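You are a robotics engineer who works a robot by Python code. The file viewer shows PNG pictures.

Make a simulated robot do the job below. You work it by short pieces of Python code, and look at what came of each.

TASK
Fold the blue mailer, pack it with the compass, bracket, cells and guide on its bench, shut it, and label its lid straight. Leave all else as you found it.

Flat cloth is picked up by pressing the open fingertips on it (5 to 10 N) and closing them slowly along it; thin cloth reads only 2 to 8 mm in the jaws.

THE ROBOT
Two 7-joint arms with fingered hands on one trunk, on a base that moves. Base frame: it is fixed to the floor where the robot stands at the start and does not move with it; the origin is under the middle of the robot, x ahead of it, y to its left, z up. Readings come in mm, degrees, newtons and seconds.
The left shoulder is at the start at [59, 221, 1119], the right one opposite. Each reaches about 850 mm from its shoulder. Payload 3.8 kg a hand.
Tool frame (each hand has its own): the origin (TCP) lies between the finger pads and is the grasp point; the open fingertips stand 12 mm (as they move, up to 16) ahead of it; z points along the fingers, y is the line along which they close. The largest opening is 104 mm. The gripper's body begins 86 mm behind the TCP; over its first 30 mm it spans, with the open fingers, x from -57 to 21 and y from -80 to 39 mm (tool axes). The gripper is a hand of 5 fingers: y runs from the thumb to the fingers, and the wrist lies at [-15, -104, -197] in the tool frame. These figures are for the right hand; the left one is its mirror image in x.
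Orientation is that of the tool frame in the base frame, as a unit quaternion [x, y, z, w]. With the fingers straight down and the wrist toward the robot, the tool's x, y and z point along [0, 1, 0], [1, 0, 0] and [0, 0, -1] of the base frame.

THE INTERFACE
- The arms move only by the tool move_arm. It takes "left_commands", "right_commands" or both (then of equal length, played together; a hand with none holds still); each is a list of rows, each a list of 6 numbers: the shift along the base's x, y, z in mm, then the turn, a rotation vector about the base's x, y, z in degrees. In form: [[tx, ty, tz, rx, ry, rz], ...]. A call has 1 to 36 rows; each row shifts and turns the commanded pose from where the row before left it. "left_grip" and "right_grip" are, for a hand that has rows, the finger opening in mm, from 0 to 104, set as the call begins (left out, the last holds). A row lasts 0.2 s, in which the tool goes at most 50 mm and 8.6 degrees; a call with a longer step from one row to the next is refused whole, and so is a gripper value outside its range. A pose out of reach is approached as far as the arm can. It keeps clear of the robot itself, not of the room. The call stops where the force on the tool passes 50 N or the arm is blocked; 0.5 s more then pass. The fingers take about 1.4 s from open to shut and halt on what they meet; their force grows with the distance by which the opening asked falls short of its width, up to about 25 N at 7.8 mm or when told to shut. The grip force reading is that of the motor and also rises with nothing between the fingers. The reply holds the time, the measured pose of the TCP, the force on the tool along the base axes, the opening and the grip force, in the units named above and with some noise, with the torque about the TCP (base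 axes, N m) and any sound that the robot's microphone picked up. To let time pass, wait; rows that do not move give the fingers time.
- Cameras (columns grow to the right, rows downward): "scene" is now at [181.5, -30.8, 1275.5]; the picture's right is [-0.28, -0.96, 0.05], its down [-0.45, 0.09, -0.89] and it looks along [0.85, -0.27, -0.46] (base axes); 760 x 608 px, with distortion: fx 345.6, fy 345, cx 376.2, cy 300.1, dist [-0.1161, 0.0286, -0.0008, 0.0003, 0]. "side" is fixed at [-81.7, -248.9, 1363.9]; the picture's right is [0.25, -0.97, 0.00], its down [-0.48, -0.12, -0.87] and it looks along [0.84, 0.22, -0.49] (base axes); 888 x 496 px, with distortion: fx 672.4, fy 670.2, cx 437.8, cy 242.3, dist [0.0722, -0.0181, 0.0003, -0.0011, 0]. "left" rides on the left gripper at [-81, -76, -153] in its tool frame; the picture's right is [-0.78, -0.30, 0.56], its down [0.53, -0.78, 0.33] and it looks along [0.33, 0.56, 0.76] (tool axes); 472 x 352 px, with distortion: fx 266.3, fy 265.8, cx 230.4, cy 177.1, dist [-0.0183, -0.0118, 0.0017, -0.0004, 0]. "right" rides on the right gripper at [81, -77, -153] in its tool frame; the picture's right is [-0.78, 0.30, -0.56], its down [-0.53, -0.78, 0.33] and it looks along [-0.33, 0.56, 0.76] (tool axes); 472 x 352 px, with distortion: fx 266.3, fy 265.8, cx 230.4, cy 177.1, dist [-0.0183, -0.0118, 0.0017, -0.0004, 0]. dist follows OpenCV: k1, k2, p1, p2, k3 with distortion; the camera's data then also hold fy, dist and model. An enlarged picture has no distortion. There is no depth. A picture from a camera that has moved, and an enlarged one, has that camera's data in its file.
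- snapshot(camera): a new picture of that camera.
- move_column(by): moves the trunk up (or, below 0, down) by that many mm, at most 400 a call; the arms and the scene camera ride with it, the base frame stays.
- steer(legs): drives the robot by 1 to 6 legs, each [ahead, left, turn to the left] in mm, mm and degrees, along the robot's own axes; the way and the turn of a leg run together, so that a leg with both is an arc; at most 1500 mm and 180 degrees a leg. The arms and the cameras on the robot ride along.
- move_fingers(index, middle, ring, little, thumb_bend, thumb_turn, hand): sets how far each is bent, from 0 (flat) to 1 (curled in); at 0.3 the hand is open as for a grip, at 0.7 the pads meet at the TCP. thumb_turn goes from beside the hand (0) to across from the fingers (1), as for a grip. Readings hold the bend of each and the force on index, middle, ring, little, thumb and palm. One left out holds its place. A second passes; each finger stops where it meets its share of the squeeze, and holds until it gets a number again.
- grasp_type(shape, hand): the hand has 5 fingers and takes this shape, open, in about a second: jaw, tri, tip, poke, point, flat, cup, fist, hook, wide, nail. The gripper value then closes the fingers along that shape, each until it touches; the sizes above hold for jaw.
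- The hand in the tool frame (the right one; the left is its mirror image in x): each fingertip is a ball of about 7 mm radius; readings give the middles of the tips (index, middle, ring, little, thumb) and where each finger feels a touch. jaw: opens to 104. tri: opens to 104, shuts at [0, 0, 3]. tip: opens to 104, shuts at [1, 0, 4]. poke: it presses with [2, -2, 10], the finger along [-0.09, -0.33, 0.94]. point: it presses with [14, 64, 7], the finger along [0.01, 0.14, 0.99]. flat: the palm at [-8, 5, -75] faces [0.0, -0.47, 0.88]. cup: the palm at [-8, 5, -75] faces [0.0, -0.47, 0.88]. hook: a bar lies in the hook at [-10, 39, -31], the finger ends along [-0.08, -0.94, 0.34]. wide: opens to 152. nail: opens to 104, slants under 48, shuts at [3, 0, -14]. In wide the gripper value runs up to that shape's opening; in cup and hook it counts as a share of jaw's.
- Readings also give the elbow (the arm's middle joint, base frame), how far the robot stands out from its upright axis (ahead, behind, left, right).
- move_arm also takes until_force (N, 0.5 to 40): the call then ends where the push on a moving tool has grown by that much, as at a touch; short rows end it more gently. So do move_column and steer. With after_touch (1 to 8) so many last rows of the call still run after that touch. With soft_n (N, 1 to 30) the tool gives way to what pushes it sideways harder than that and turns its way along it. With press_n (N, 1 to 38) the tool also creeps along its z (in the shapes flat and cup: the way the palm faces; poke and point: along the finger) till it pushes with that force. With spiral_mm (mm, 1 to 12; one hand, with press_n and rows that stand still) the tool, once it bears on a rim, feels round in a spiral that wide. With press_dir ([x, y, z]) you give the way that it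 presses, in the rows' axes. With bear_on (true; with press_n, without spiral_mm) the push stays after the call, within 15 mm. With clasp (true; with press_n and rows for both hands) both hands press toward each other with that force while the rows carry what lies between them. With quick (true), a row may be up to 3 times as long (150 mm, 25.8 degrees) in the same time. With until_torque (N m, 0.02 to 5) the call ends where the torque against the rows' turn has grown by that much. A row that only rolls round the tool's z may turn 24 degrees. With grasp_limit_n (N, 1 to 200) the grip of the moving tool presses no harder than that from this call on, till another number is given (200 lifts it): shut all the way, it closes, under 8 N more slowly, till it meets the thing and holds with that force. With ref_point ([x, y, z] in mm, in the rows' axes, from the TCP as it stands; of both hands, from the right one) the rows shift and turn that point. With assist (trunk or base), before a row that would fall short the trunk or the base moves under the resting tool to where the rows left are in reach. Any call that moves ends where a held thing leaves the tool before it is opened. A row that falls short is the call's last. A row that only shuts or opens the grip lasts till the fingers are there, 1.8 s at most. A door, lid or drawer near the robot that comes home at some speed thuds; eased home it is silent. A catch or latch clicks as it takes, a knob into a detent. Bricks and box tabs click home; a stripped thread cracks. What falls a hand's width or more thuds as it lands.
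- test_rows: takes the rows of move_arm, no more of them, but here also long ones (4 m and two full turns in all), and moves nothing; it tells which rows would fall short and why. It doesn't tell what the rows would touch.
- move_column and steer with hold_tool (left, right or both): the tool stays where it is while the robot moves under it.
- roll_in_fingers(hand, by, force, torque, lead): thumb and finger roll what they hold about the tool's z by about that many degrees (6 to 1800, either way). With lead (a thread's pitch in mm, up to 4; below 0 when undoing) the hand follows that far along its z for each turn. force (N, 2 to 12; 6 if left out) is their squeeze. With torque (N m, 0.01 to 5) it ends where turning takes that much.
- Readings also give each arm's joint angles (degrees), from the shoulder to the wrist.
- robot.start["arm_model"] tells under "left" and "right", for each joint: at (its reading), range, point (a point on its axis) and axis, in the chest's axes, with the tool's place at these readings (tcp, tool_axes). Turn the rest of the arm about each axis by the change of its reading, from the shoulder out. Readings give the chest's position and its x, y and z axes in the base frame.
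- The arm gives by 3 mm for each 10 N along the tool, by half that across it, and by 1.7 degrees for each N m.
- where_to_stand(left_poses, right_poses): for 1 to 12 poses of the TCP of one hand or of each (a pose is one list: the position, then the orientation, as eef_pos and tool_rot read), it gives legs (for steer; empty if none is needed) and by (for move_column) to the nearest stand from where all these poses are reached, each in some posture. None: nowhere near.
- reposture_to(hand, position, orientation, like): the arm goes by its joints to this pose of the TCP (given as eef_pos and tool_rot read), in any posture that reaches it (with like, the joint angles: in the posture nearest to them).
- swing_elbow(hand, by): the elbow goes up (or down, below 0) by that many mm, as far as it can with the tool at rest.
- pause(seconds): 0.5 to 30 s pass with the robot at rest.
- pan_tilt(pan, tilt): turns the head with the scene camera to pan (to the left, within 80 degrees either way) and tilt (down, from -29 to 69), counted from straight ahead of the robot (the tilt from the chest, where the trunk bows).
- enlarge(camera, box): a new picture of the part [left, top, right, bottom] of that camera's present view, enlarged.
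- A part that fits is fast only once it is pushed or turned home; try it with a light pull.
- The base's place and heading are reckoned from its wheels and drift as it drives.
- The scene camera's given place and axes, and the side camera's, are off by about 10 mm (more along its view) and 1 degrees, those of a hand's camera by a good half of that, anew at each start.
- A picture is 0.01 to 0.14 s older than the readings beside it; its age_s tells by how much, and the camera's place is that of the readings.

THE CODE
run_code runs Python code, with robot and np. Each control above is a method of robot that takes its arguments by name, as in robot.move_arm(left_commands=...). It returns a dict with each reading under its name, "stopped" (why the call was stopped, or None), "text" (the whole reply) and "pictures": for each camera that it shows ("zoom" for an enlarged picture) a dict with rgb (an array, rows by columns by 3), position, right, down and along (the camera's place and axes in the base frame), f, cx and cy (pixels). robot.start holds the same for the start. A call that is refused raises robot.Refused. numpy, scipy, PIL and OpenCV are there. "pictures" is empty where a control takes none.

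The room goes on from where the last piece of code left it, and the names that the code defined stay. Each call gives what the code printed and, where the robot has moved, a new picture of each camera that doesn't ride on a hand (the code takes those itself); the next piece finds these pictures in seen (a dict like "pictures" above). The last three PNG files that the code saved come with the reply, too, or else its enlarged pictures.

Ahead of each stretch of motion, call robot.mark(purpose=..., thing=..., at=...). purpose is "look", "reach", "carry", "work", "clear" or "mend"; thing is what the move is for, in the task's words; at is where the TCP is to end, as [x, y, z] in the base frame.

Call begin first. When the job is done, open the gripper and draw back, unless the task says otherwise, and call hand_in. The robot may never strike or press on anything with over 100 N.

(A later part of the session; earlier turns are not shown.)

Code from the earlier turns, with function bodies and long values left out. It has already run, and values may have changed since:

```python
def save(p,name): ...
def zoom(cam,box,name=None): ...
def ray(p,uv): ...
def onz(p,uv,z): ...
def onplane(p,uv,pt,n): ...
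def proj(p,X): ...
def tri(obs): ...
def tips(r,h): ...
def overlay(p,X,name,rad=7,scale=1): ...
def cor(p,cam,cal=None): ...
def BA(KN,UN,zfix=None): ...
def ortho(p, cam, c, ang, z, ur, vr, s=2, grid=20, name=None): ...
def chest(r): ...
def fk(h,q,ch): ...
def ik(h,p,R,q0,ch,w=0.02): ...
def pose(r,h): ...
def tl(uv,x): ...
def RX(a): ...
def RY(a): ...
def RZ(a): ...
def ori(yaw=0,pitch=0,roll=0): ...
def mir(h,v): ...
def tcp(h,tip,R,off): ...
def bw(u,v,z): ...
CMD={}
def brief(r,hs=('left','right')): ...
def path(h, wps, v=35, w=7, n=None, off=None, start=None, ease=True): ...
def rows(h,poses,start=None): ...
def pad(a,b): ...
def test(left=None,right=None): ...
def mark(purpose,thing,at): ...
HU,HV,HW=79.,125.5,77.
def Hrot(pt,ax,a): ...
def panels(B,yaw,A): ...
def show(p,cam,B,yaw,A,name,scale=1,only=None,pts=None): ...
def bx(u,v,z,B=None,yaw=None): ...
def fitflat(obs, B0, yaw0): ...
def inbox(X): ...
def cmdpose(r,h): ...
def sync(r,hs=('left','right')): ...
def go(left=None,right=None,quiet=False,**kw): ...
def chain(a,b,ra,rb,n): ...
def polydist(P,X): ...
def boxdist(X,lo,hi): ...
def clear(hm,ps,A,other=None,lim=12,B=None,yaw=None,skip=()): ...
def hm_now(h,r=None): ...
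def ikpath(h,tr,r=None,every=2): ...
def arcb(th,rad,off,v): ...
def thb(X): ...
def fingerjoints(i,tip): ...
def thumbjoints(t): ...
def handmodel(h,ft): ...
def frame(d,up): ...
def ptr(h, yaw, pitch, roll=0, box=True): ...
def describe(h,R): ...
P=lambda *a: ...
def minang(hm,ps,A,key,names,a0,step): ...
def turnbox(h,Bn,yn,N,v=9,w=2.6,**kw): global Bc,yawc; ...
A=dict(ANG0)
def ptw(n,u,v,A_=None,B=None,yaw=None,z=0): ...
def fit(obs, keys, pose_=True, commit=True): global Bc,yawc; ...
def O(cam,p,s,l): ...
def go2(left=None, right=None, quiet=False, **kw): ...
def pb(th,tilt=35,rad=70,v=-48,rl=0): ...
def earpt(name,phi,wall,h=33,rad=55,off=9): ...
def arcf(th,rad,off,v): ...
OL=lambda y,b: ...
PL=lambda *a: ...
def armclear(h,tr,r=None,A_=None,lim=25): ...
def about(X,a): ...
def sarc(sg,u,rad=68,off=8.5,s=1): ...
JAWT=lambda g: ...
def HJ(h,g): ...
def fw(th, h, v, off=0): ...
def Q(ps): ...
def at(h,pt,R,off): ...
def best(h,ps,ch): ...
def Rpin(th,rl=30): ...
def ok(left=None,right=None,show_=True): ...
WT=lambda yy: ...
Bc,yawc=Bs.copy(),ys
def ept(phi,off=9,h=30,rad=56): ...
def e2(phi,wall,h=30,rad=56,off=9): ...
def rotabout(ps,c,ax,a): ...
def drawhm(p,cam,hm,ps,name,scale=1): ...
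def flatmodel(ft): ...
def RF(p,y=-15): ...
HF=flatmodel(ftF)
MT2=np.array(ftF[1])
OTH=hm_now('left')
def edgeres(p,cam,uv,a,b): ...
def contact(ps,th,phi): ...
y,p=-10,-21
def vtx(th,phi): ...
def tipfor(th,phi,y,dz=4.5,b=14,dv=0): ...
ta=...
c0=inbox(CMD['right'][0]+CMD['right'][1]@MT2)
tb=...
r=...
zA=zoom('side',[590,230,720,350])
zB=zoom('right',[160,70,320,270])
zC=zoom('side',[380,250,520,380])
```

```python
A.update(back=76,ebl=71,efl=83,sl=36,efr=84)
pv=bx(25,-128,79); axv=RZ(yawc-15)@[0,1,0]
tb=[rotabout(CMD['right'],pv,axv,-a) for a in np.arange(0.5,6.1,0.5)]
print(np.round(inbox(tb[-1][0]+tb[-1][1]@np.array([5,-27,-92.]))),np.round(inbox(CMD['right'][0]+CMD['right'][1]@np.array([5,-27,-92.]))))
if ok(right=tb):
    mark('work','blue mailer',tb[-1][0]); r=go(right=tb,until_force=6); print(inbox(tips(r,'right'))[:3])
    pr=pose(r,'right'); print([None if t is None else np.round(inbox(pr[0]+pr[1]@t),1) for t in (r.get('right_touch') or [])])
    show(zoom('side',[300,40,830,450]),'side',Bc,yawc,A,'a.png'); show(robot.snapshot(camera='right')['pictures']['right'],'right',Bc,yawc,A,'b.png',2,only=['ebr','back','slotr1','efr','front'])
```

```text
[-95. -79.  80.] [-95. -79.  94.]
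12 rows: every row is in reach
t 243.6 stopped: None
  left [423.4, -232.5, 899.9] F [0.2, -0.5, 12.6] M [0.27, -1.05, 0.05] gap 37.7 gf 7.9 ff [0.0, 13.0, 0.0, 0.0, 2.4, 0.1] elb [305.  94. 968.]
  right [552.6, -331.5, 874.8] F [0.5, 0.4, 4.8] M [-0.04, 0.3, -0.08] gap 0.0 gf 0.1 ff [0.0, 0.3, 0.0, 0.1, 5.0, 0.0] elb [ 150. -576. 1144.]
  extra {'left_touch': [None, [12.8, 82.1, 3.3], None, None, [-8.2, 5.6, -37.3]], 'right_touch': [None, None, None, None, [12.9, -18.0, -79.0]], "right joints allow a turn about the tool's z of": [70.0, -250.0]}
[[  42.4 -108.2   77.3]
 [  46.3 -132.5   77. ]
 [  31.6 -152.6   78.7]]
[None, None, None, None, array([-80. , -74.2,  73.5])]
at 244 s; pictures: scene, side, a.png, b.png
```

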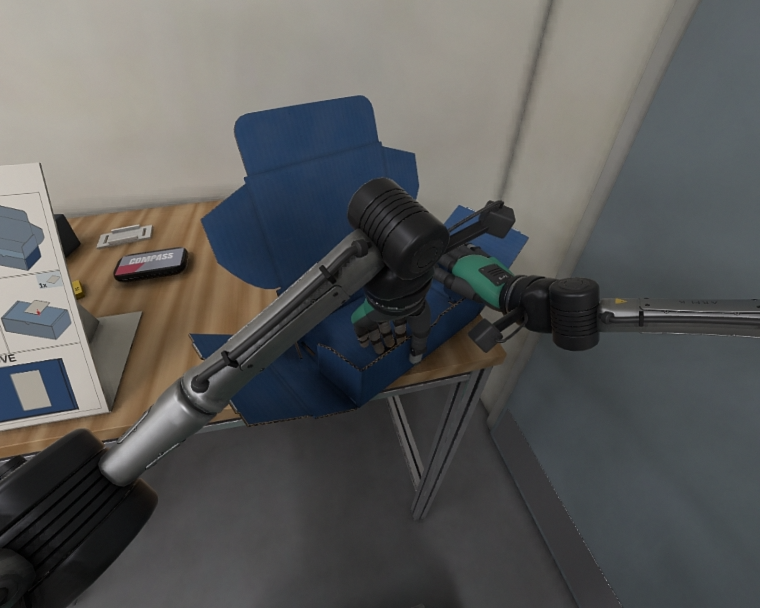

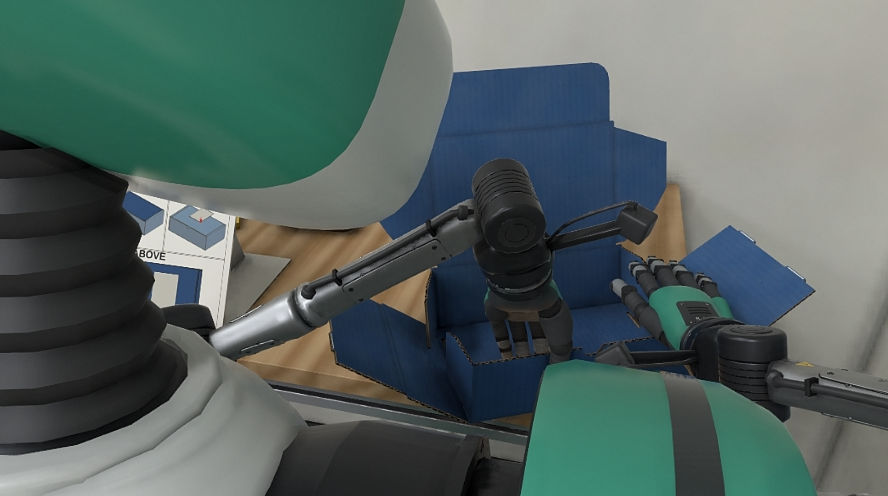

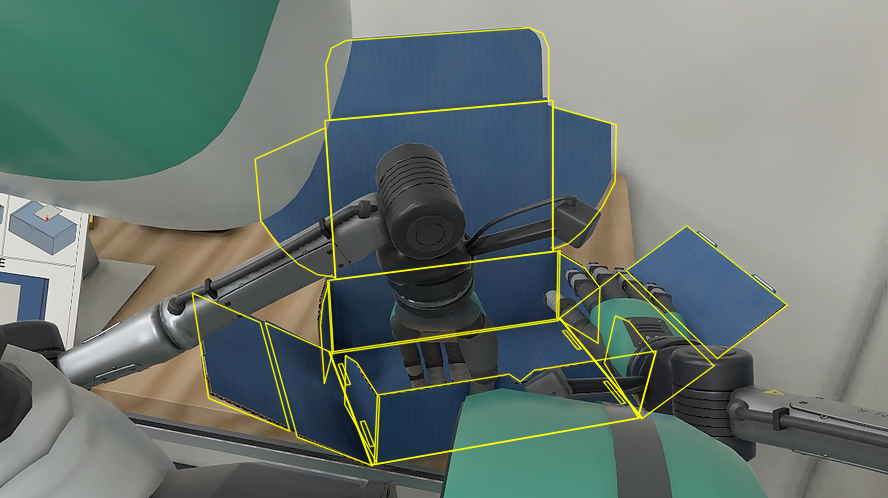

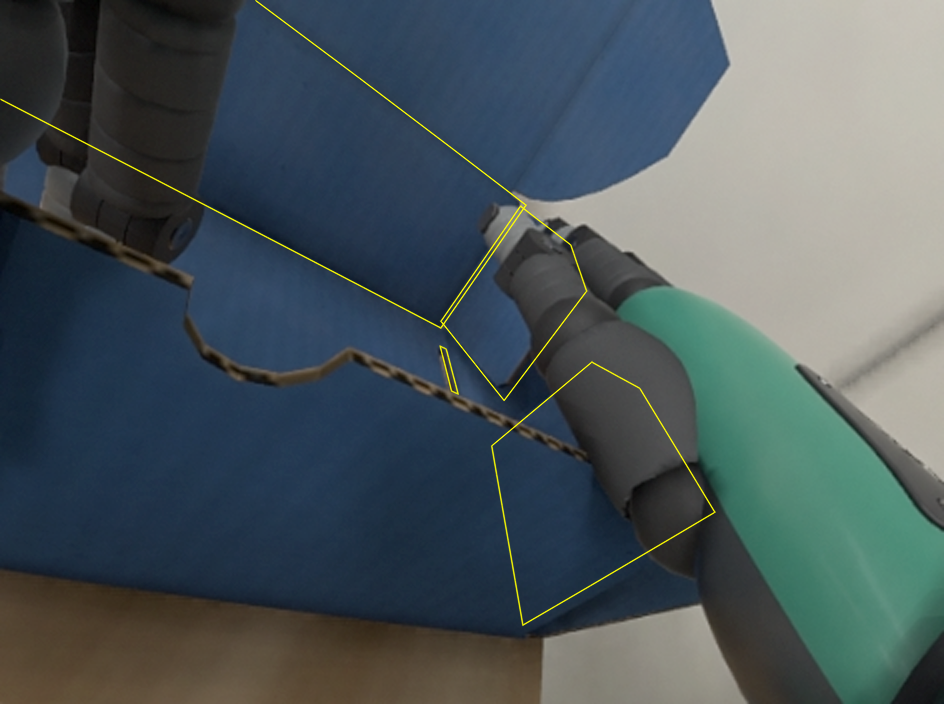

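```python
A.update(back=75); pv=bx(-80,-74,73.5)
tb=[rotabout(CMD['right'],pv,axv,a) for a in (.3,.6,.9,1.1,1.1,1.1,1.1,1.1,1.1)]
mark('work','blue mailer',tb[-1][0]); r=go(right=tb,press_n=13,press_dir=[0,0,-1],bear_on=True); print(inbox(tips(r,'right'))[:3])
HF=flatmodel([list(t) for t in r['right_fingertips']]); OTR=(HF,pose(r,'right')); print('Rcam',inbox(OTR[1][0]+OTR[1][1]@[88,-84,-166]))
def RL_(p,s=1,rl=0): return ori(yawc-90*s,p,rl)
def FP(v,z,p,g,u=-8,s=1):   # pose from the fingertips' middle (v,z)
    R=RL_(p,s); return (bx(u,s*v,z)-R@[0,7+g/2,3.7+4*np.sin(np.pi*g/104)],R)
CMD['left']=pose(r,'left'); pL,RL=CMD['left']; hm0=hm_now('left')[0]
ta=path('left',[(pL+RZ(yawc)@[-4,6,75],RL),(bx(-45,120,165),ori(yawc-55,0,-5)),(bx(-8,255,150),RL_(-32)),FP(305,95,-58,30),FP(290,48,-70,30),FP(232,42,-70,30)],v=34,w=7.5)
for i,ps in enumerate(ta): print(i,np.round(inbox(ps[0])),clear(HJ('left',100 if i<6 else 30),ps,A,OTR,lim=20))
ok(left=ta); armclear('left',ta)
show(zoom('side',[300,40,830,450]),'side',Bc,yawc,A,'a.png')
```

```text
t 245.5 stopped: None
  left [423.0, -232.4, 900.0] F [-0.1, 0.5, 12.6] M [0.27, -1.03, 0.02] gap 37.8 gf 7.9 ff [0.1, 12.5, 0.0, 0.1, 2.1, 0.0] elb [305.  94. 968.]
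  right [551.6, -332.1, 874.2] F [-0.2, -0.6, 13.1] M [0.07, 0.68, -0.01] gap 0.0 gf 0.1 ff [0.1, 0.2, 0.1, 0.1, 12.6, 0.0] elb [ 151. -579. 1149.]
  extra {'left_mean force': [0.5, -0.08, 11.79], 'left_touch': [None, [12.4, 83.2, 3.2], None, None, [-7.9, 7.3, -37.3]], 'right_mean force': [-0.24, 0.45, 12.89], 'right_still pressing with': 13, 'right_touch': [None, None, None, None, [13.9, -18.9, -80.2]], "right joints allow a turn about the tool's z of": [70.0, -250.0]}
[[  42.5 -109.3   75.2]
 [  46.8 -134.2   75. ]
 [  31.7 -153.7   76.1]]
Rcam [-154.9   22.   124.3]
0 [-103.   49.   52.] base:middleD16 front:indexD13 table:middleD19 other:thumb6
1 [-105.   51.   80.] front:indexD12 other:thumb6
2 [-105.   54.  113.] front:indexD15 other:thumbD11
3 [-95.  64. 136.] 
4 [-83.  75. 147.] 
5 [-72.  86. 155.] 
6 [-61.  97. 161.] 
7 [-51. 110. 164.] 
8 [-42. 127. 165.] 
9 [-34. 145. 164.] 
10 [-28. 163. 163.] 
11 [-23. 182. 161.] 
12 [-18. 203. 159.] 
13 [-13. 225. 156.] 
14 [ -9. 250. 151.] 
15 [ -6. 276. 140.] 
16 [ -7. 300. 121.] 
17 [ -8. 318.  98.] 
18 [ -8. 322.  73.] 
19 [ -8. 314.  44.] 
20 [ -8. 289.  26.] 
21 [ -8. 261.  24.] il:middleM17
22 [ -8. 246.  24.] il:middleP8
23 rows: every row is in reach
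arm []
at 246 s; pictures: scene, side, a.png
```

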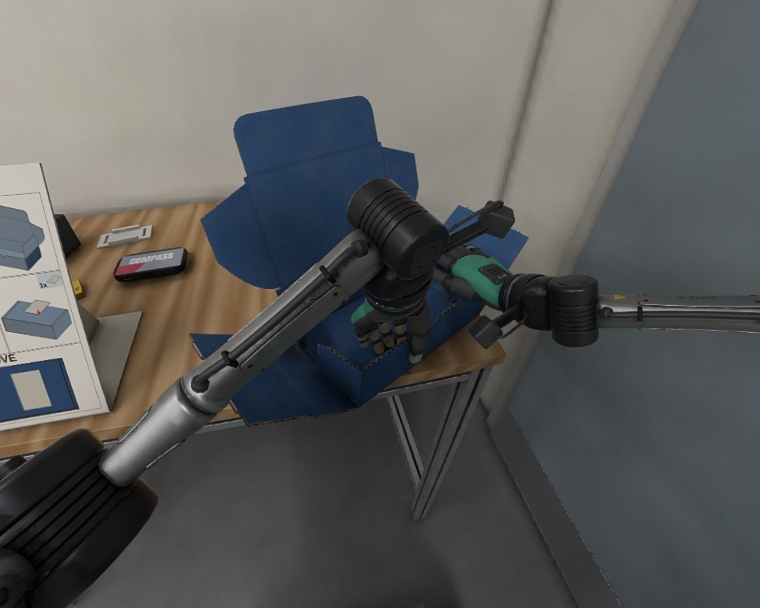

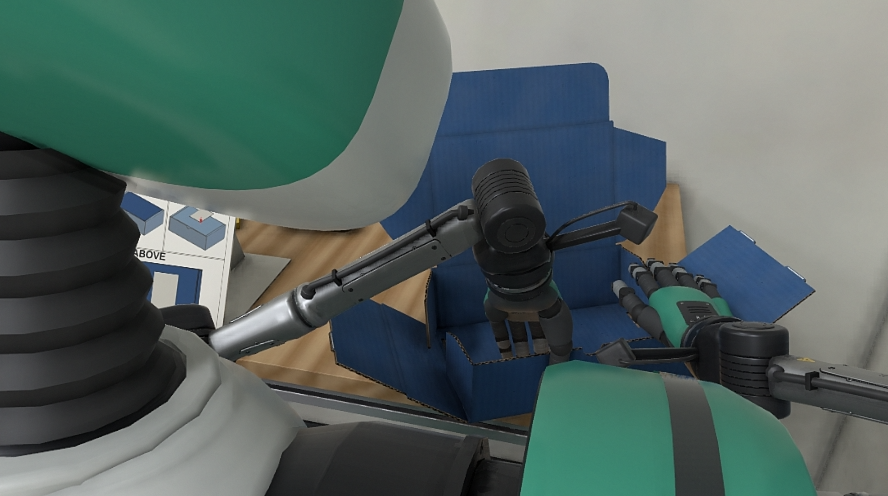

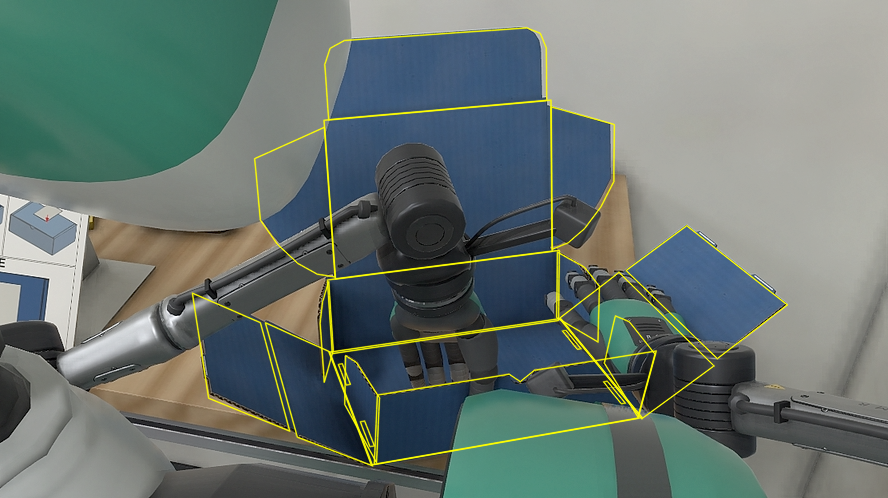

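```python
ta=path('left',[(pL+RZ(yawc)@[8,14,72],RL),(bx(-45,120,165),ori(yawc-55,0,-5)),(bx(-10,235,152),RL_(-26))],v=34,w=7.5)
tb=path('left',[FP(300,105,-52,30),FP(292,50,-70,30),FP(232,42,-70,30)],v=30,w=7.5,start=ta[-1])
for i,ps in enumerate(ta): print(i,np.round(inbox(ps[0])),clear(HJ('left',104),ps,A,OTR,lim=20))
for i,ps in enumerate(tb): print(i,np.round(inbox(ps[0])),clear(HJ('left',max(30,104-12*i)),ps,A,OTR,lim=20))
if ok(left=ta+tb):
    mark('reach','blue mailer',tb[-1][0]); r=go2(left=ta,left_grip=106); print(r['left_shape'],r['left_fingertips'])
    show(zoom('side',[300,40,830,450]),'side',Bc,yawc,A,'a.png'); show(zoom('scene',[170,80,560,440]),'scene',Bc,yawc,A,'b.png')
```

```text
0 [-100.   50.   52.] base:middleD16 front:indexD17 table:middleD19 other:thumb8
1 [-98.  54.  80.] other:thumb11
2 [-93.  63. 112.] 
3 [-82.  76. 135.] 
4 [-73.  85. 147.] 
5 [-65.  94. 155.] 
6 [-57. 103. 161.] 
7 [-49. 113. 164.] 
8 [-41. 128. 165.] 
9 [-34. 145. 165.] 
10 [-27. 164. 164.] 
11 [-21. 184. 162.] 
12 [-16. 206. 159.] 
13 [-12. 225. 155.] 
14 [-10. 235. 152.] 
0 [-10. 248. 148.] 
1 [ -9. 271. 139.] 
2 [ -9. 297. 124.] 
3 [ -8. 315. 106.] 
4 [ -8. 319.  86.] 
5 [ -8. 316.  63.] 
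6 [ -8. 310.  37.] 
7 [ -8. 284.  26.] 
8 [ -8. 259.  24.] il:middleM16
9 [ -8. 246.  24.] il:middleP8
25 rows: every row is in reach
left off by [ 1.2 -0.4 -5.5]
t 249.6 stopped: None
  left [418.1, -24.6, 1009.8] F [-0.6, 0.2, -0.4] M [0.04, 0.0, -0.01] gap 106.5 gf 0.0 ff [0.0, 0.0, 0.1, 0.1, 0.0, 0.0] elb [ 180.  403. 1048.]
  right [552.9, -331.5, 873.1] F [-1.9, -0.7, 13.7] M [0.04, 0.49, -0.01] gap 0.0 gf 0.0 ff [0.0, 0.3, 0.1, 0.0, 12.6, 0.1] elb [ 153. -577. 1146.]
  extra {'right_still pressing with': 13, 'right_touch': [None, [-3.3, 88.9, -31.4], None, None, [11.9, -18.5, -80.6]], "left joints allow a turn about the tool's z of": [190.0, -30.0]}
wide [[-6.3, 58.9, 2.3], [10.6, 59.5, 3.1], [28.0, 59.7, 0.0], [43.5, 58.7, -20.1], [-0.3, -59.3, 0.7]]
at 250 s; pictures: scene, side, a.png, b.png
```

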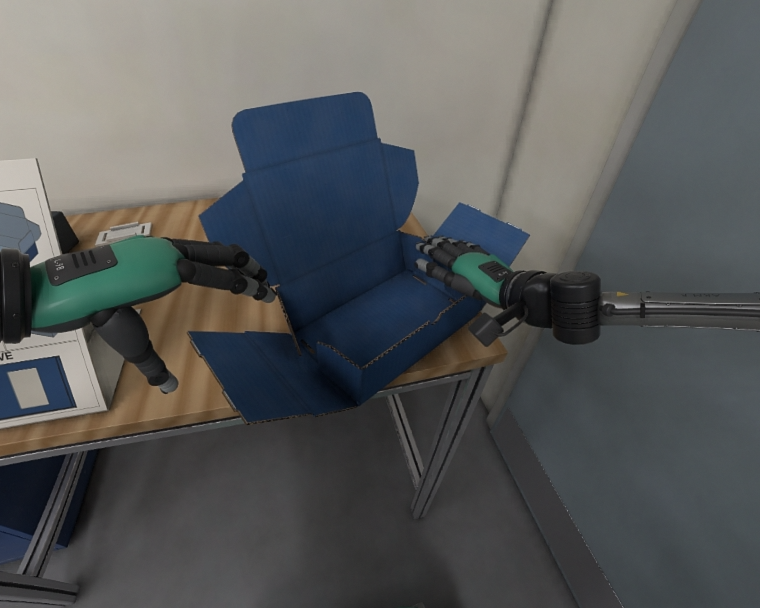

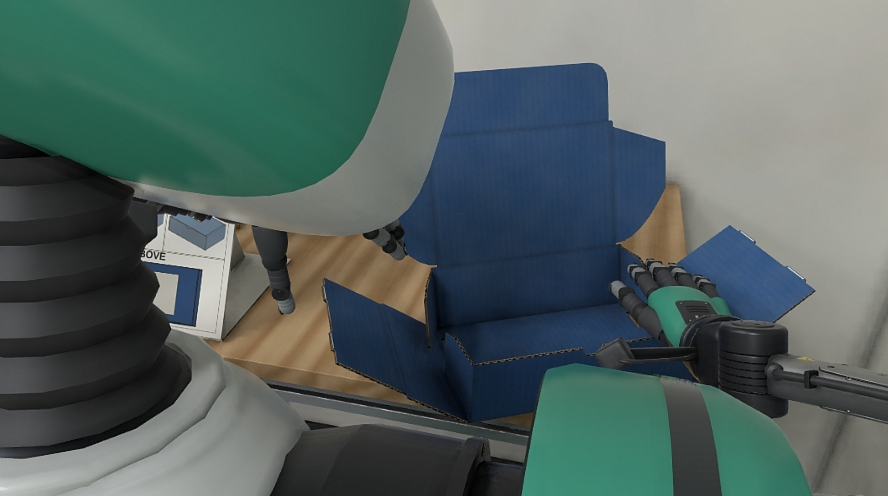

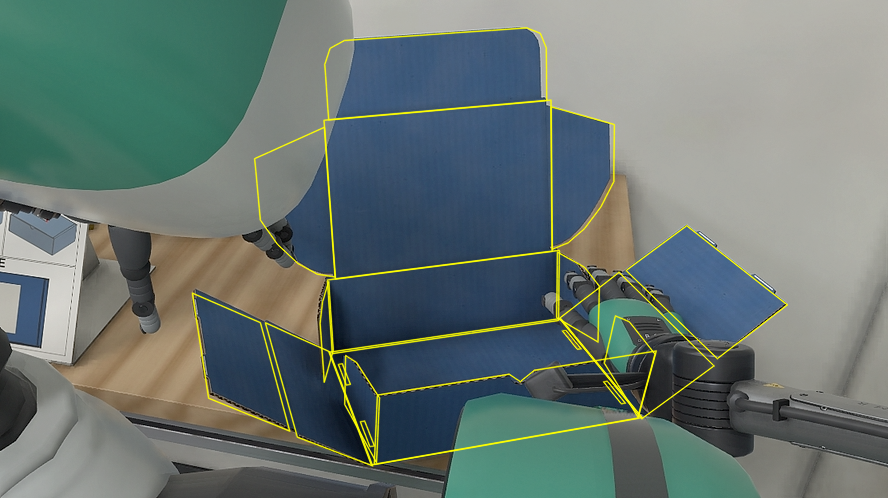

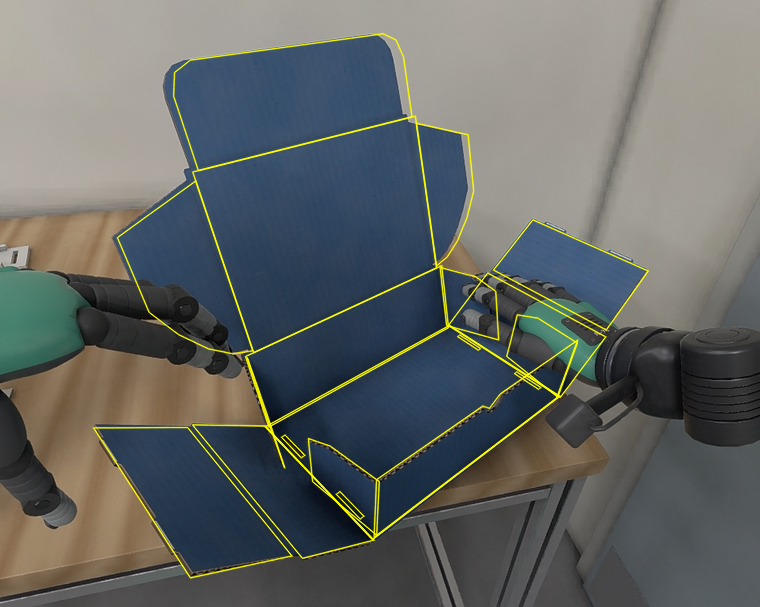

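```python
sync(r,['left']); g=50
tb=path('left',[FP(300,108,-52,g),FP(294,52,-70,g),FP(236,44,-70,g)],v=30,w=7.5)
for i,ps in enumerate(tb): print(i,np.round(inbox(ps[0])),clear(HJ('left',max(g,104-12*i)),ps,A,OTR,lim=20))
def creas(io,sg=90):
    a=np.radians(sg); c1=np.array([HV+77.5*np.cos(a),-1.5+77.5*np.sin(a)]); b=np.radians(sg+io/2); return c1+6.5*np.array([np.cos(b),np.sin(b)])
def Fo(io,d,sg=90,off=7.5):
    a=np.radians(sg+io); return creas(io,sg)+d*np.array([np.cos(a),np.sin(a)])+off*np.array([np.sin(a),-np.cos(a)])
HJg=HJ('left',g)
tc=path('left',[FP(222,76,-70,g),FP(196,108,-68,g),FP(165,124,-66,g),FP(*Fo(4,47),-62,g),FP(*Fo(20,47),-58,g)],v=14,w=5,start=tb[-1])
a=36
for i,ps in enumerate(tc):
    a=minang(HJg,ps,A,'sl',['sl','il'],a,1); print(i,np.round(inbox(ps[0])),a,clear(HJg,ps,{**A,'sl':a,'efl':89,'ebl':88},OTR,lim=12))
if ok(left=tb+tc):
    mark('reach','blue mailer',tb[-1][0]); r=go2(left=tb,left_grip=g); print(r['left_fingertips'])
    if not r['stopped']:
        mark('work','blue mailer',tc[-1][0]); r=go2(left=tc); print(inbox(tips(r,'left')))
        A.update(sl=90,il=20,efl=90,ebl=90)
        show(zoom('side',[330,150,730,440]),'side',Bc,yawc,A,'a.png'); show(zoom('scene',[200,180,520,436]),'scene',Bc,yawc,A,'b.png')
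```

```text
0 [ -9. 246. 144.] 
1 [ -9. 268. 137.] 
2 [ -8. 293. 126.] 
3 [ -8. 314. 111.] 
4 [ -8. 325.  94.] 
5 [ -8. 325.  75.] 
6 [ -8. 322.  52.] 
7 [ -8. 315.  27.] 
8 [ -8. 290.  19.] 
9 [ -8. 266.  17.] il:middleM19
10 [ -8. 254.  17.] il:middleM12
0 [ -8. 252.  22.] 36 il:middleM7
1 [ -8. 248.  33.] 38 il:middleM0
2 [ -8. 242.  45.] 44 il:middleM2
3 [ -8. 235.  57.] 49 il:middleM1
4 [ -8. 227.  68.] 54 il:middleM1
5 [ -8. 218.  79.] 60 il:middleD2
6 [ -8. 207.  87.] 66 il:middleD2
7 [ -8. 196.  94.] 72 il:middleD2
8 [ -8. 183.  99.] 78 il:middleD1
9 [ -8. 170. 102.] 84 il:middleD1
10 [ -8. 156. 105.] 90 il:middleD1
11 [ -8. 145. 106.] 96 il:middleD2
12 [ -8. 139. 106.] 99 il:middleD2
24 rows: every row is in reach
t 253.1 stopped: None
  left [410.8, -7.2, 881.4] F [-1.0, -0.2, 0.5] M [-0.01, 0.02, 0.0] gap 50.7 gf 0.0 ff [0.0, 0.0, 0.0, 0.0, 0.0, 0.1] elb [ -4. 212. 843.]
  right [553.2, -331.8, 873.0] F [-0.7, -1.1, 13.3] M [0.05, 0.66, 0.06] gap 0.0 gf 0.0 ff [0.0, 0.2, 0.0, 0.1, 13.3, 0.0] elb [ 151. -578. 1145.]
  extra {'right_still pressing with': 13, 'right_touch': [None, None, None, None, [12.6, -19.0, -80.9]], "left joints allow a turn about the tool's z of": [140.0, -50.0]}
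[[-5.1, 31.9, 3.4], [10.7, 32.1, 2.8], [27.7, 31.5, -0.3], [42.1, 34.8, -12.2], [-0.2, -33.4, 3.7]]
t 256.1 stopped: None
  left [461.7, -107.5, 969.7] F [0.3, 1.2, -0.1] M [-0.03, 0.0, 0.03] gap 50.3 gf 0.0 ff [0.1, 1.0, 0.1, 0.0, 0.0, 0.0] elb [114. 244. 850.]
  right [553.2, -331.7, 873.1] F [-1.7, -1.7, 12.1] M [0.1, 0.66, 0.09] gap 0.0 gf 0.0 ff [0.0, 0.3, 0.0, 0.0, 12.8, 0.0] elb [ 154. -577. 1146.]
  extra {'left_touch': [None, [7.4, 30.8, 12.6], None, None, None], 'right_still pressing with': 13, 'right_touch': [None, None, None, None, [12.6, -20.1, -80.5]], "left joints allow a turn about the tool's z of": [300.0, -40.0]}
[[-15.5 121.2 132.3]
 [  2.  120.5 131.7]
 [ 18.5 124.  133.3]
 [ 32.9 132.3 142.4]
 [ -9.2 154.9  76.1]]
at 256 s; pictures: scene, side, a.png, b.png
```

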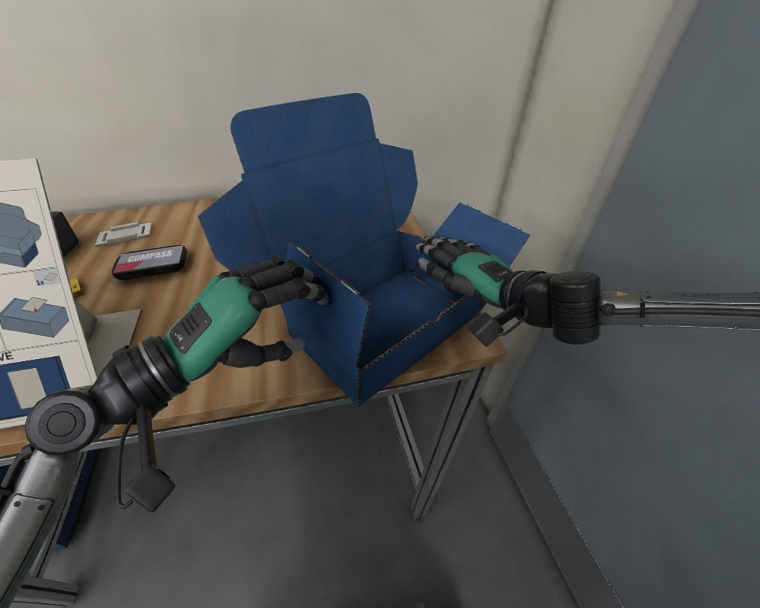

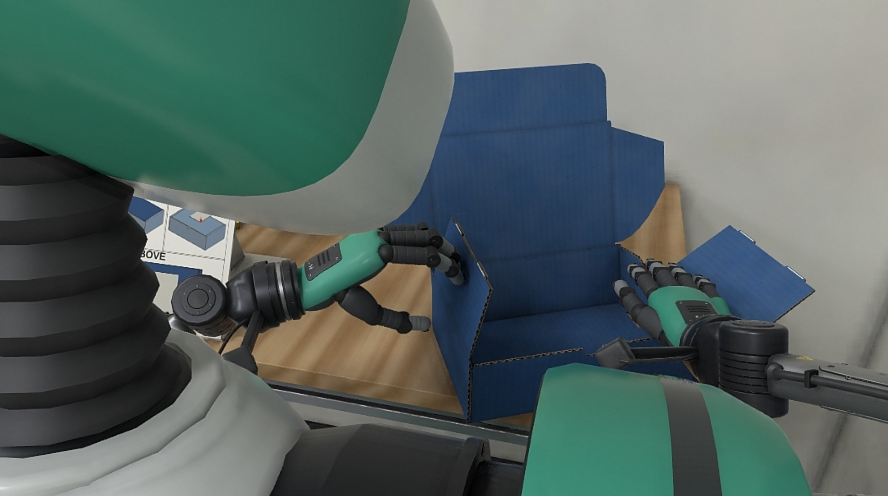

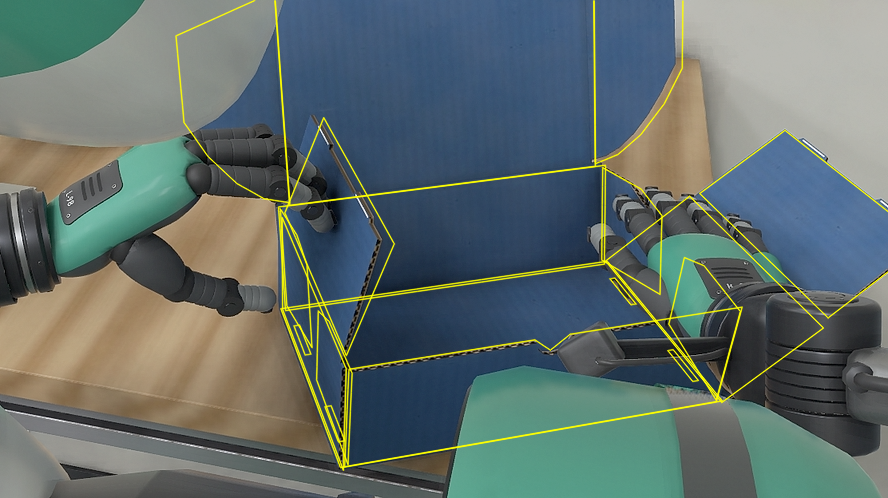

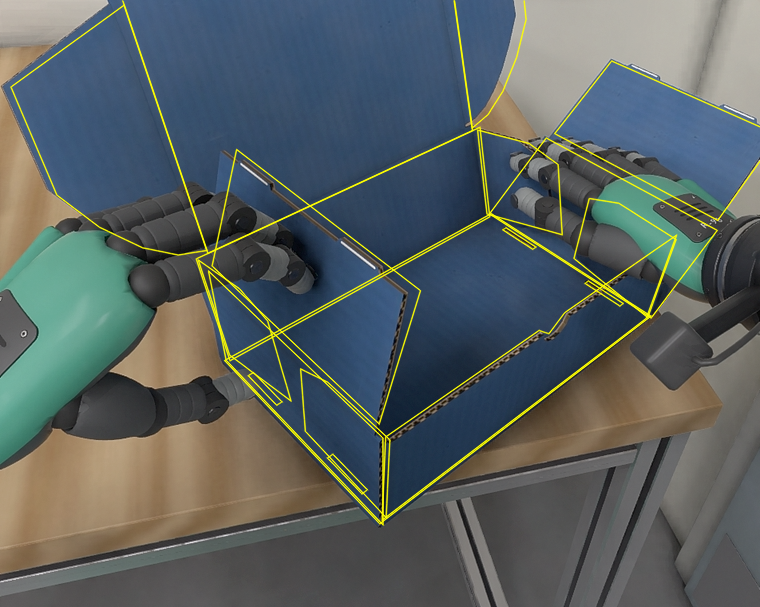

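```python
def FP(v,z,p,g,u=-8,s=1):
    R=RL_(p,s); return (bx(u,s*v,z)-R@[0,7+g/2,3.3],R)
HJg=hm_now('left')[0]
wp=[(35,47,-54),(55,46,-46),(75,44,-37),(92,42,-30)]
td=path('left',[FP(*Fo(io,d),p,g) for io,d,p in wp],v=9,w=4)
a=15
for i,ps in enumerate(td):
    a=minang(HJg,ps,A,'il',['il'],a,1); print(i,np.round(inbox(ps[0])),np.round(inbox(ps[0]+ps[1]@[0,-33.4,3.7])),a,clear(HJg,ps,{**A,'il':a},OTR,lim=12))
if ok(left=td):
    mark('work','blue mailer',td[-1][0]); r=go2(left=td); print(inbox(tips(r,'left')))
    A.update(il=90)
    show(zoom('side',[330,150,730,440]),'side',Bc,yawc,A,'a.png'); show(zoom('scene',[200,180,520,436]),'scene',Bc,yawc,A,'b.png'); show(robot.snapshot(camera='left')['pictures']['left'],'left',Bc,yawc,A,'c.png',2,only=['sl','il','front'])
```

```text
0 [ -8. 135. 105.] [ -8. 150.  75.] 21 il:middleD0
1 [ -8. 129. 103.] [ -8. 145.  73.] 30 sl:thumbD10 il:middleD0
2 [ -8. 122. 100.] [ -8. 139.  71.] 41 efl:thumbD9 sl:thumbD4 il:middleD0
3 [ -8. 117.  96.] [ -8. 136.  69.] 50 efl:thumbD6 sl:thumbD1 il:middleD0
4 [ -8. 113.  93.] [ -8. 134.  67.] 58 efl:thumbD3 sl:thumbD-0 il:middleD0
5 [ -8. 111.  89.] [ -8. 133.  64.] 66 efl:thumbD2 sl:thumbD-1 il:middleD0
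6 [ -8. 109.  85.] [ -8. 133.  61.] 74 efl:thumbD1 sl:thumbD-2 il:middleD0
7 [ -8. 108.  80.] [ -8. 134.  58.] 82 efl:thumbD2 sl:thumbD-1 il:middleD0
8 [ -8. 108.  76.] [ -8. 134.  55.] 90 efl:thumbD3 sl:thumbD-0 il:middleD0
9 [ -8. 108.  73.] [ -8. 135.  53.] 94 efl:thumbD4 sl:thumbD1 il:middleD0
10 rows: every row is in reach
left off by [-1.3 -0.4  4.8]
t 258.7 stopped: None
  left [475.8, -135.0, 945.1] F [-1.5, 1.5, 13.5] M [-0.35, -0.3, 0.0] gap 52.2 gf 0.1 ff [1.8, 11.4, 0.0, 0.1, 0.0, 0.1] elb [200. 230. 879.]
  right [551.7, -330.2, 874.5] F [-1.0, 0.0, 11.8] M [0.03, 0.57, -0.03] gap 0.0 gf 0.0 ff [0.0, 0.3, 0.0, 0.0, 11.6, 0.1] elb [ 154. -578. 1145.]
  extra {'left_touch': [[-8.7, 33.6, 11.3], [8.6, 32.8, 11.0], None, None, None], 'right_still pressing with': 13, 'right_touch': [None, None, None, None, [12.1, -19.4, -80.6]], "left joints allow a turn about the tool's z of": [190.0, -80.0]}
[[-16.4  79.6  95. ]
 [  1.3  79.2  96.9]
 [ 18.1  82.8  98.7]
 [ 32.4  86.2 110.7]
 [ -9.5 136.1  61.3]]
at 259 s; pictures: scene, side, a.png, b.png, c.png
```

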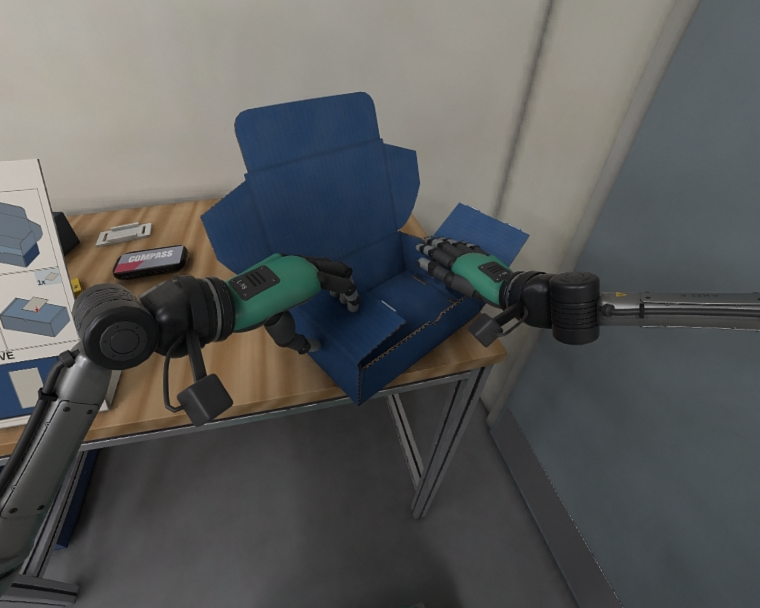

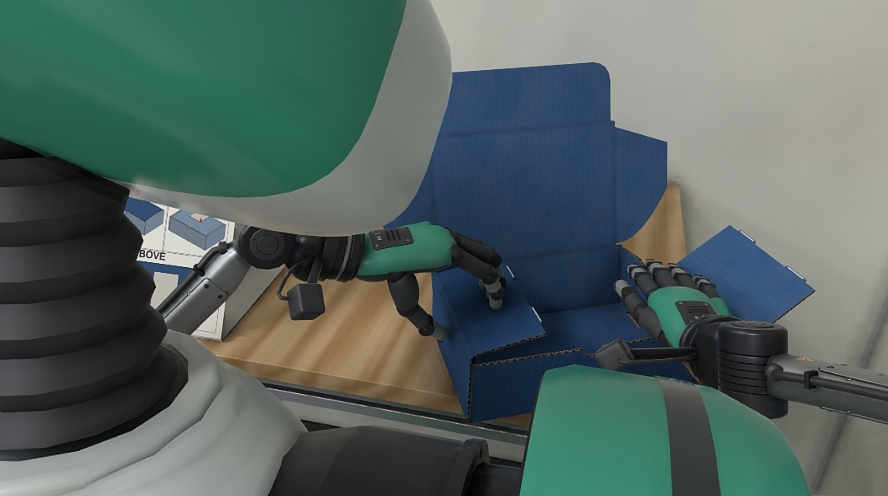

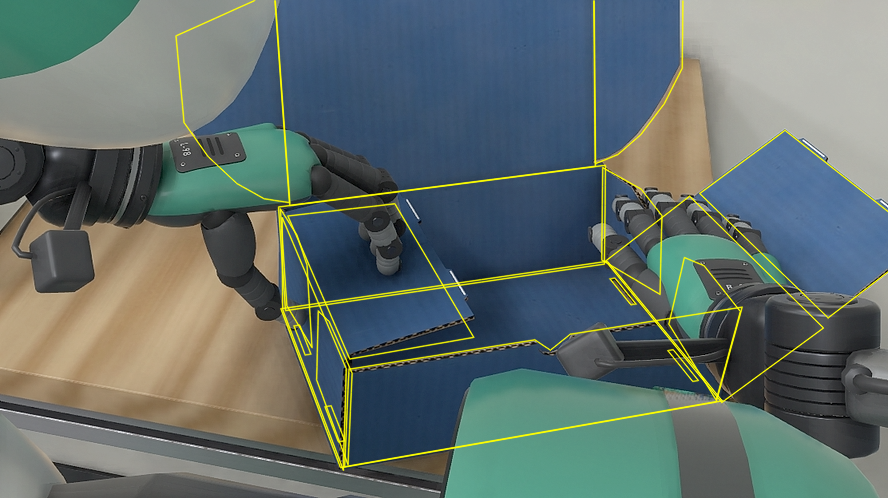

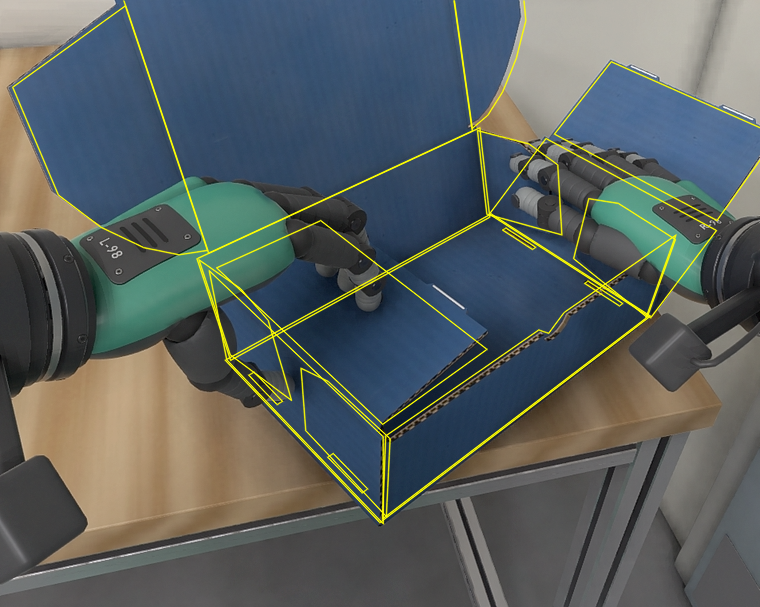

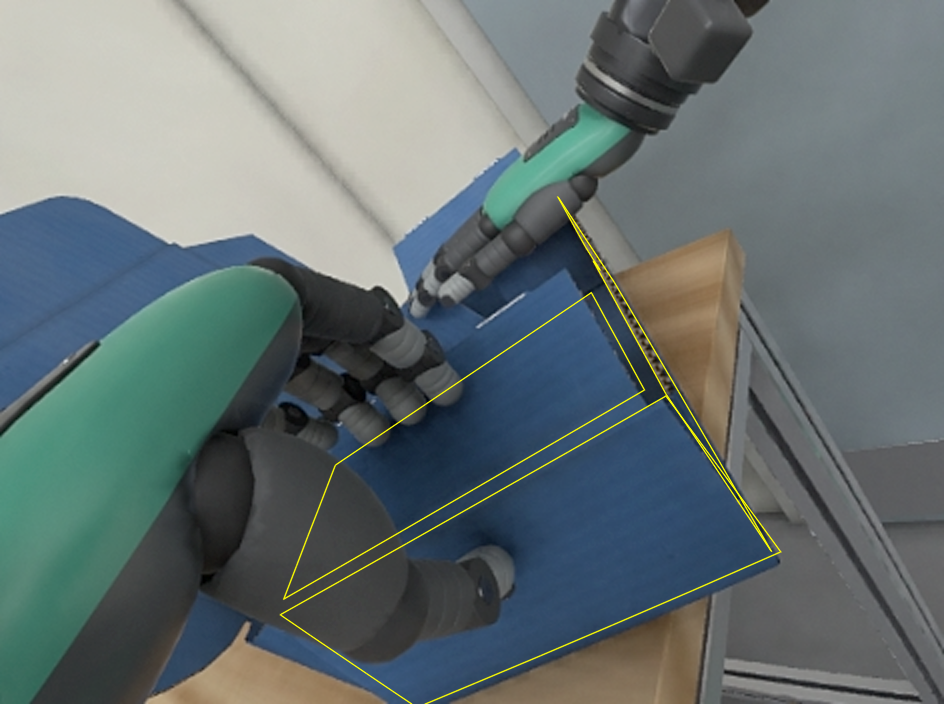

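```python
z1=zoom('side',[450,330,520,385],'a.png'); z2=zoom('side',[415,245,560,350],'b.png'); z3=zoom('scene',[330,320,400,385],'c.png')
```

```text
at 259 s; pictures: a.png, b.png, c.png
```

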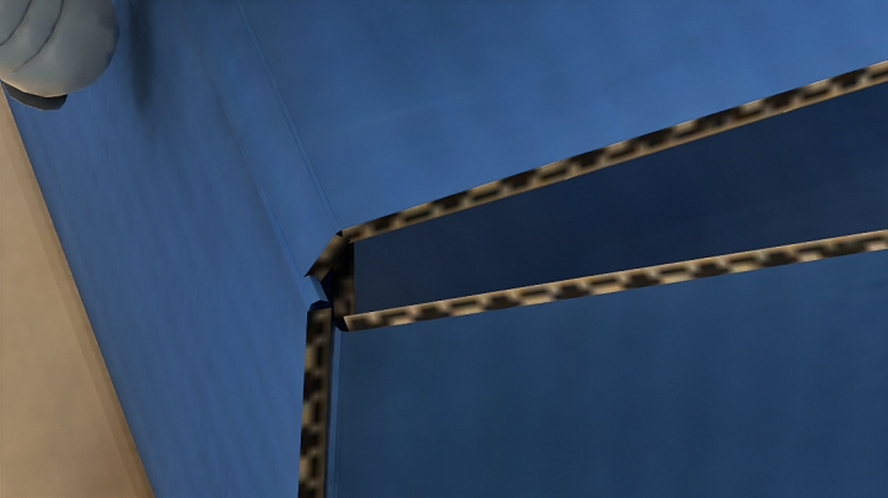

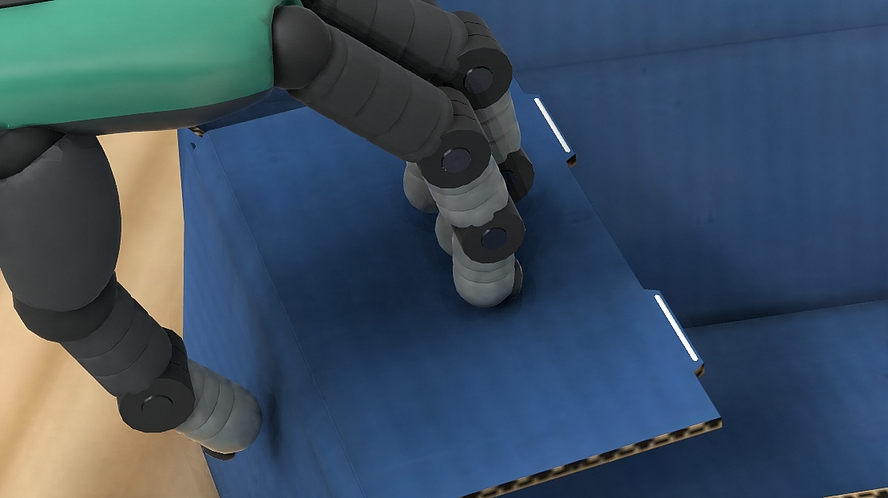

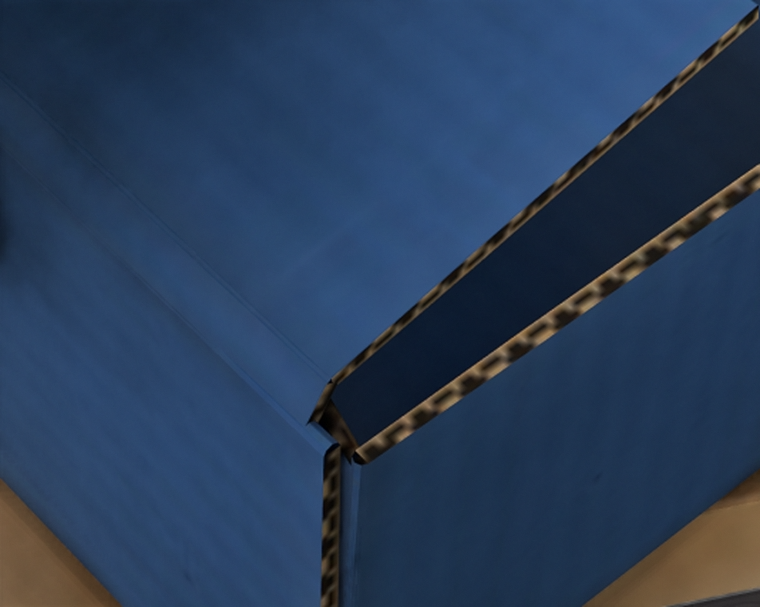

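```python
p=robot.snapshot(camera='right')['pictures']['right']; show(p,'right',None,0,A,'a.png',2)
z5=zoom('left',[260,130,390,230]); show(z5,'left',None,0,A,'b.png',2)
z6=zoom('scene',[265,265,365,345]); show(z6,'scene',None,0,A,'c.png')
```

```text
at 259 s; pictures: a.png, b.png, c.png
```

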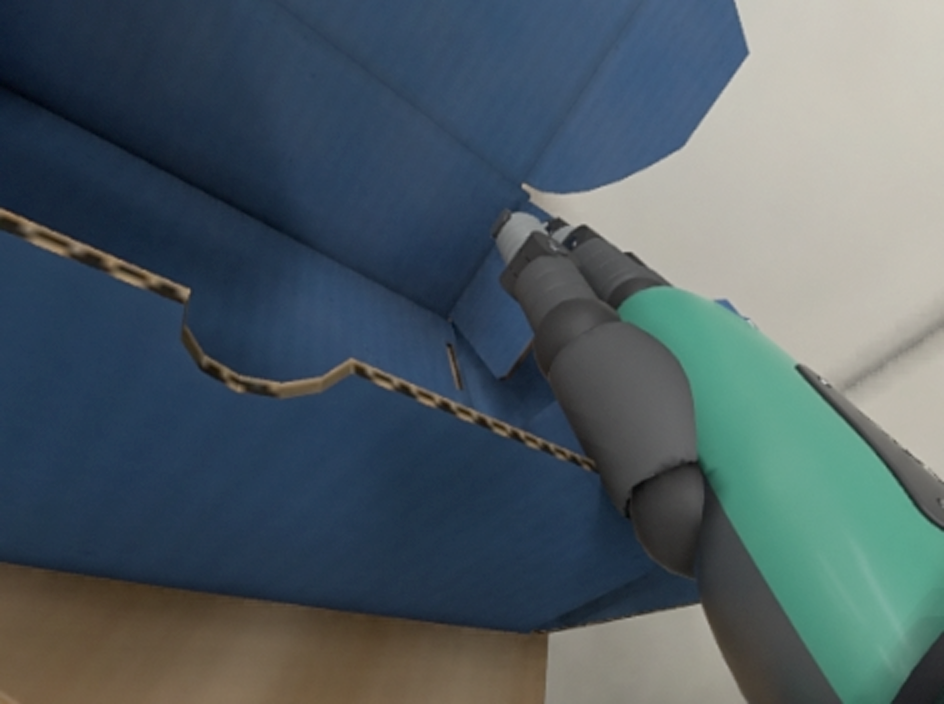

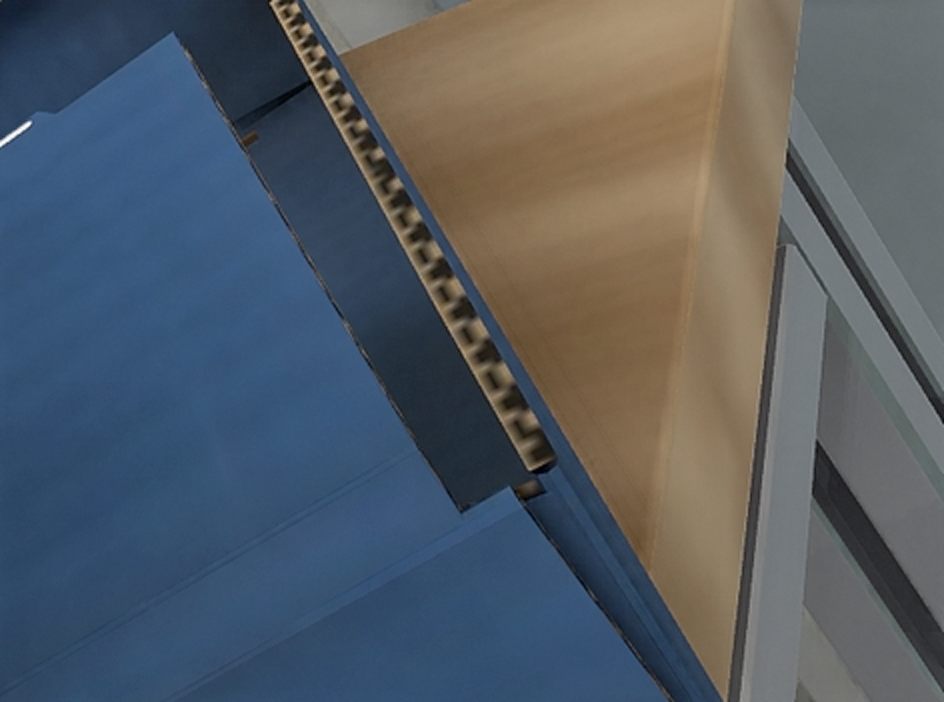

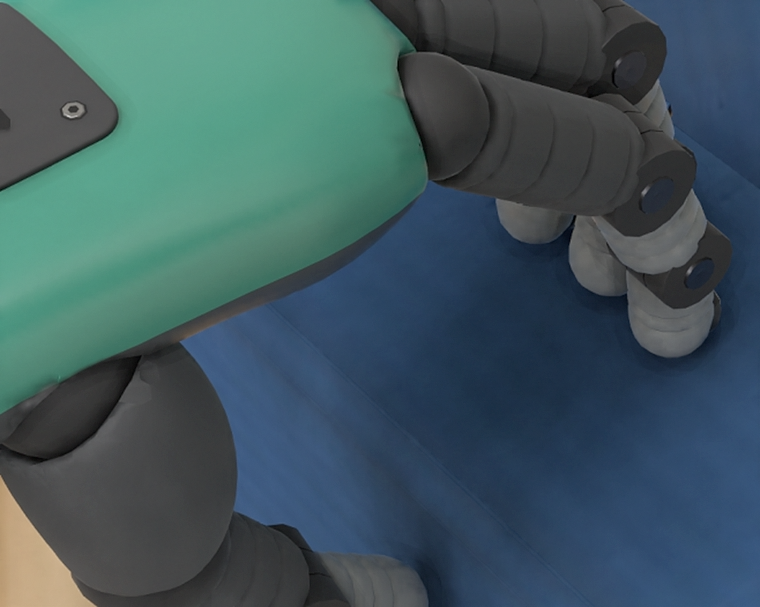

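```python
z7=zoom('side',[425,255,475,290]); show(z7,'side',None,0,A,'a.png')
z8=zoom('scene',[370,290,430,340]); show(z8,'scene',None,0,A,'b.png')
print('2nd crease front end',[inbox(x) if k==0 else x for k,x in enumerate(tri([(cor(z1,'side'),(341,231)),(cor(z3,'scene'),(331,380))]))])
print('1st crease front end',[inbox(x) if k==0 else x for k,x in enumerate(tri([(cor(z1,'side'),(306,276)),(cor(z3,'scene'),(308,423))]))])
print('outer wall top corner',[inbox(x) if k==0 else x for k,x in enumerate(tri([(cor(z1,'side'),(307,312)),(cor(z3,'scene'),(324,450))]))])
print('front wall top corner',[inbox(x) if k==0 else x for k,x in enumerate(tri([(cor(z1,'side'),(345,331)),(cor(z3,'scene'),(358,464))]))])
print('roof corner',[inbox(x) if k==0 else x for k,x in enumerate(tri([(cor(z2,'side'),(721,419)),(cor(z5,'left'),(174/2,33/2))]))])
```

```text
2nd crease front end [array([-77.4, 121.6,  83.1]), [0.4, 0.4]]
1st crease front end [array([-77.4, 125.2,  77.8]), [0.3, 0.3]]
outer wall top corner [array([-80.7, 125.8,  76. ]), [0.0, 0.0]]
front wall top corner [array([-84.1, 123. ,  75.2]), [0.5, 0.5]]
roof corner [array([-71.9,  46.3,  93. ]), [0.4, 0.4]]
at 259 s; pictures: a.png, b.png
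```

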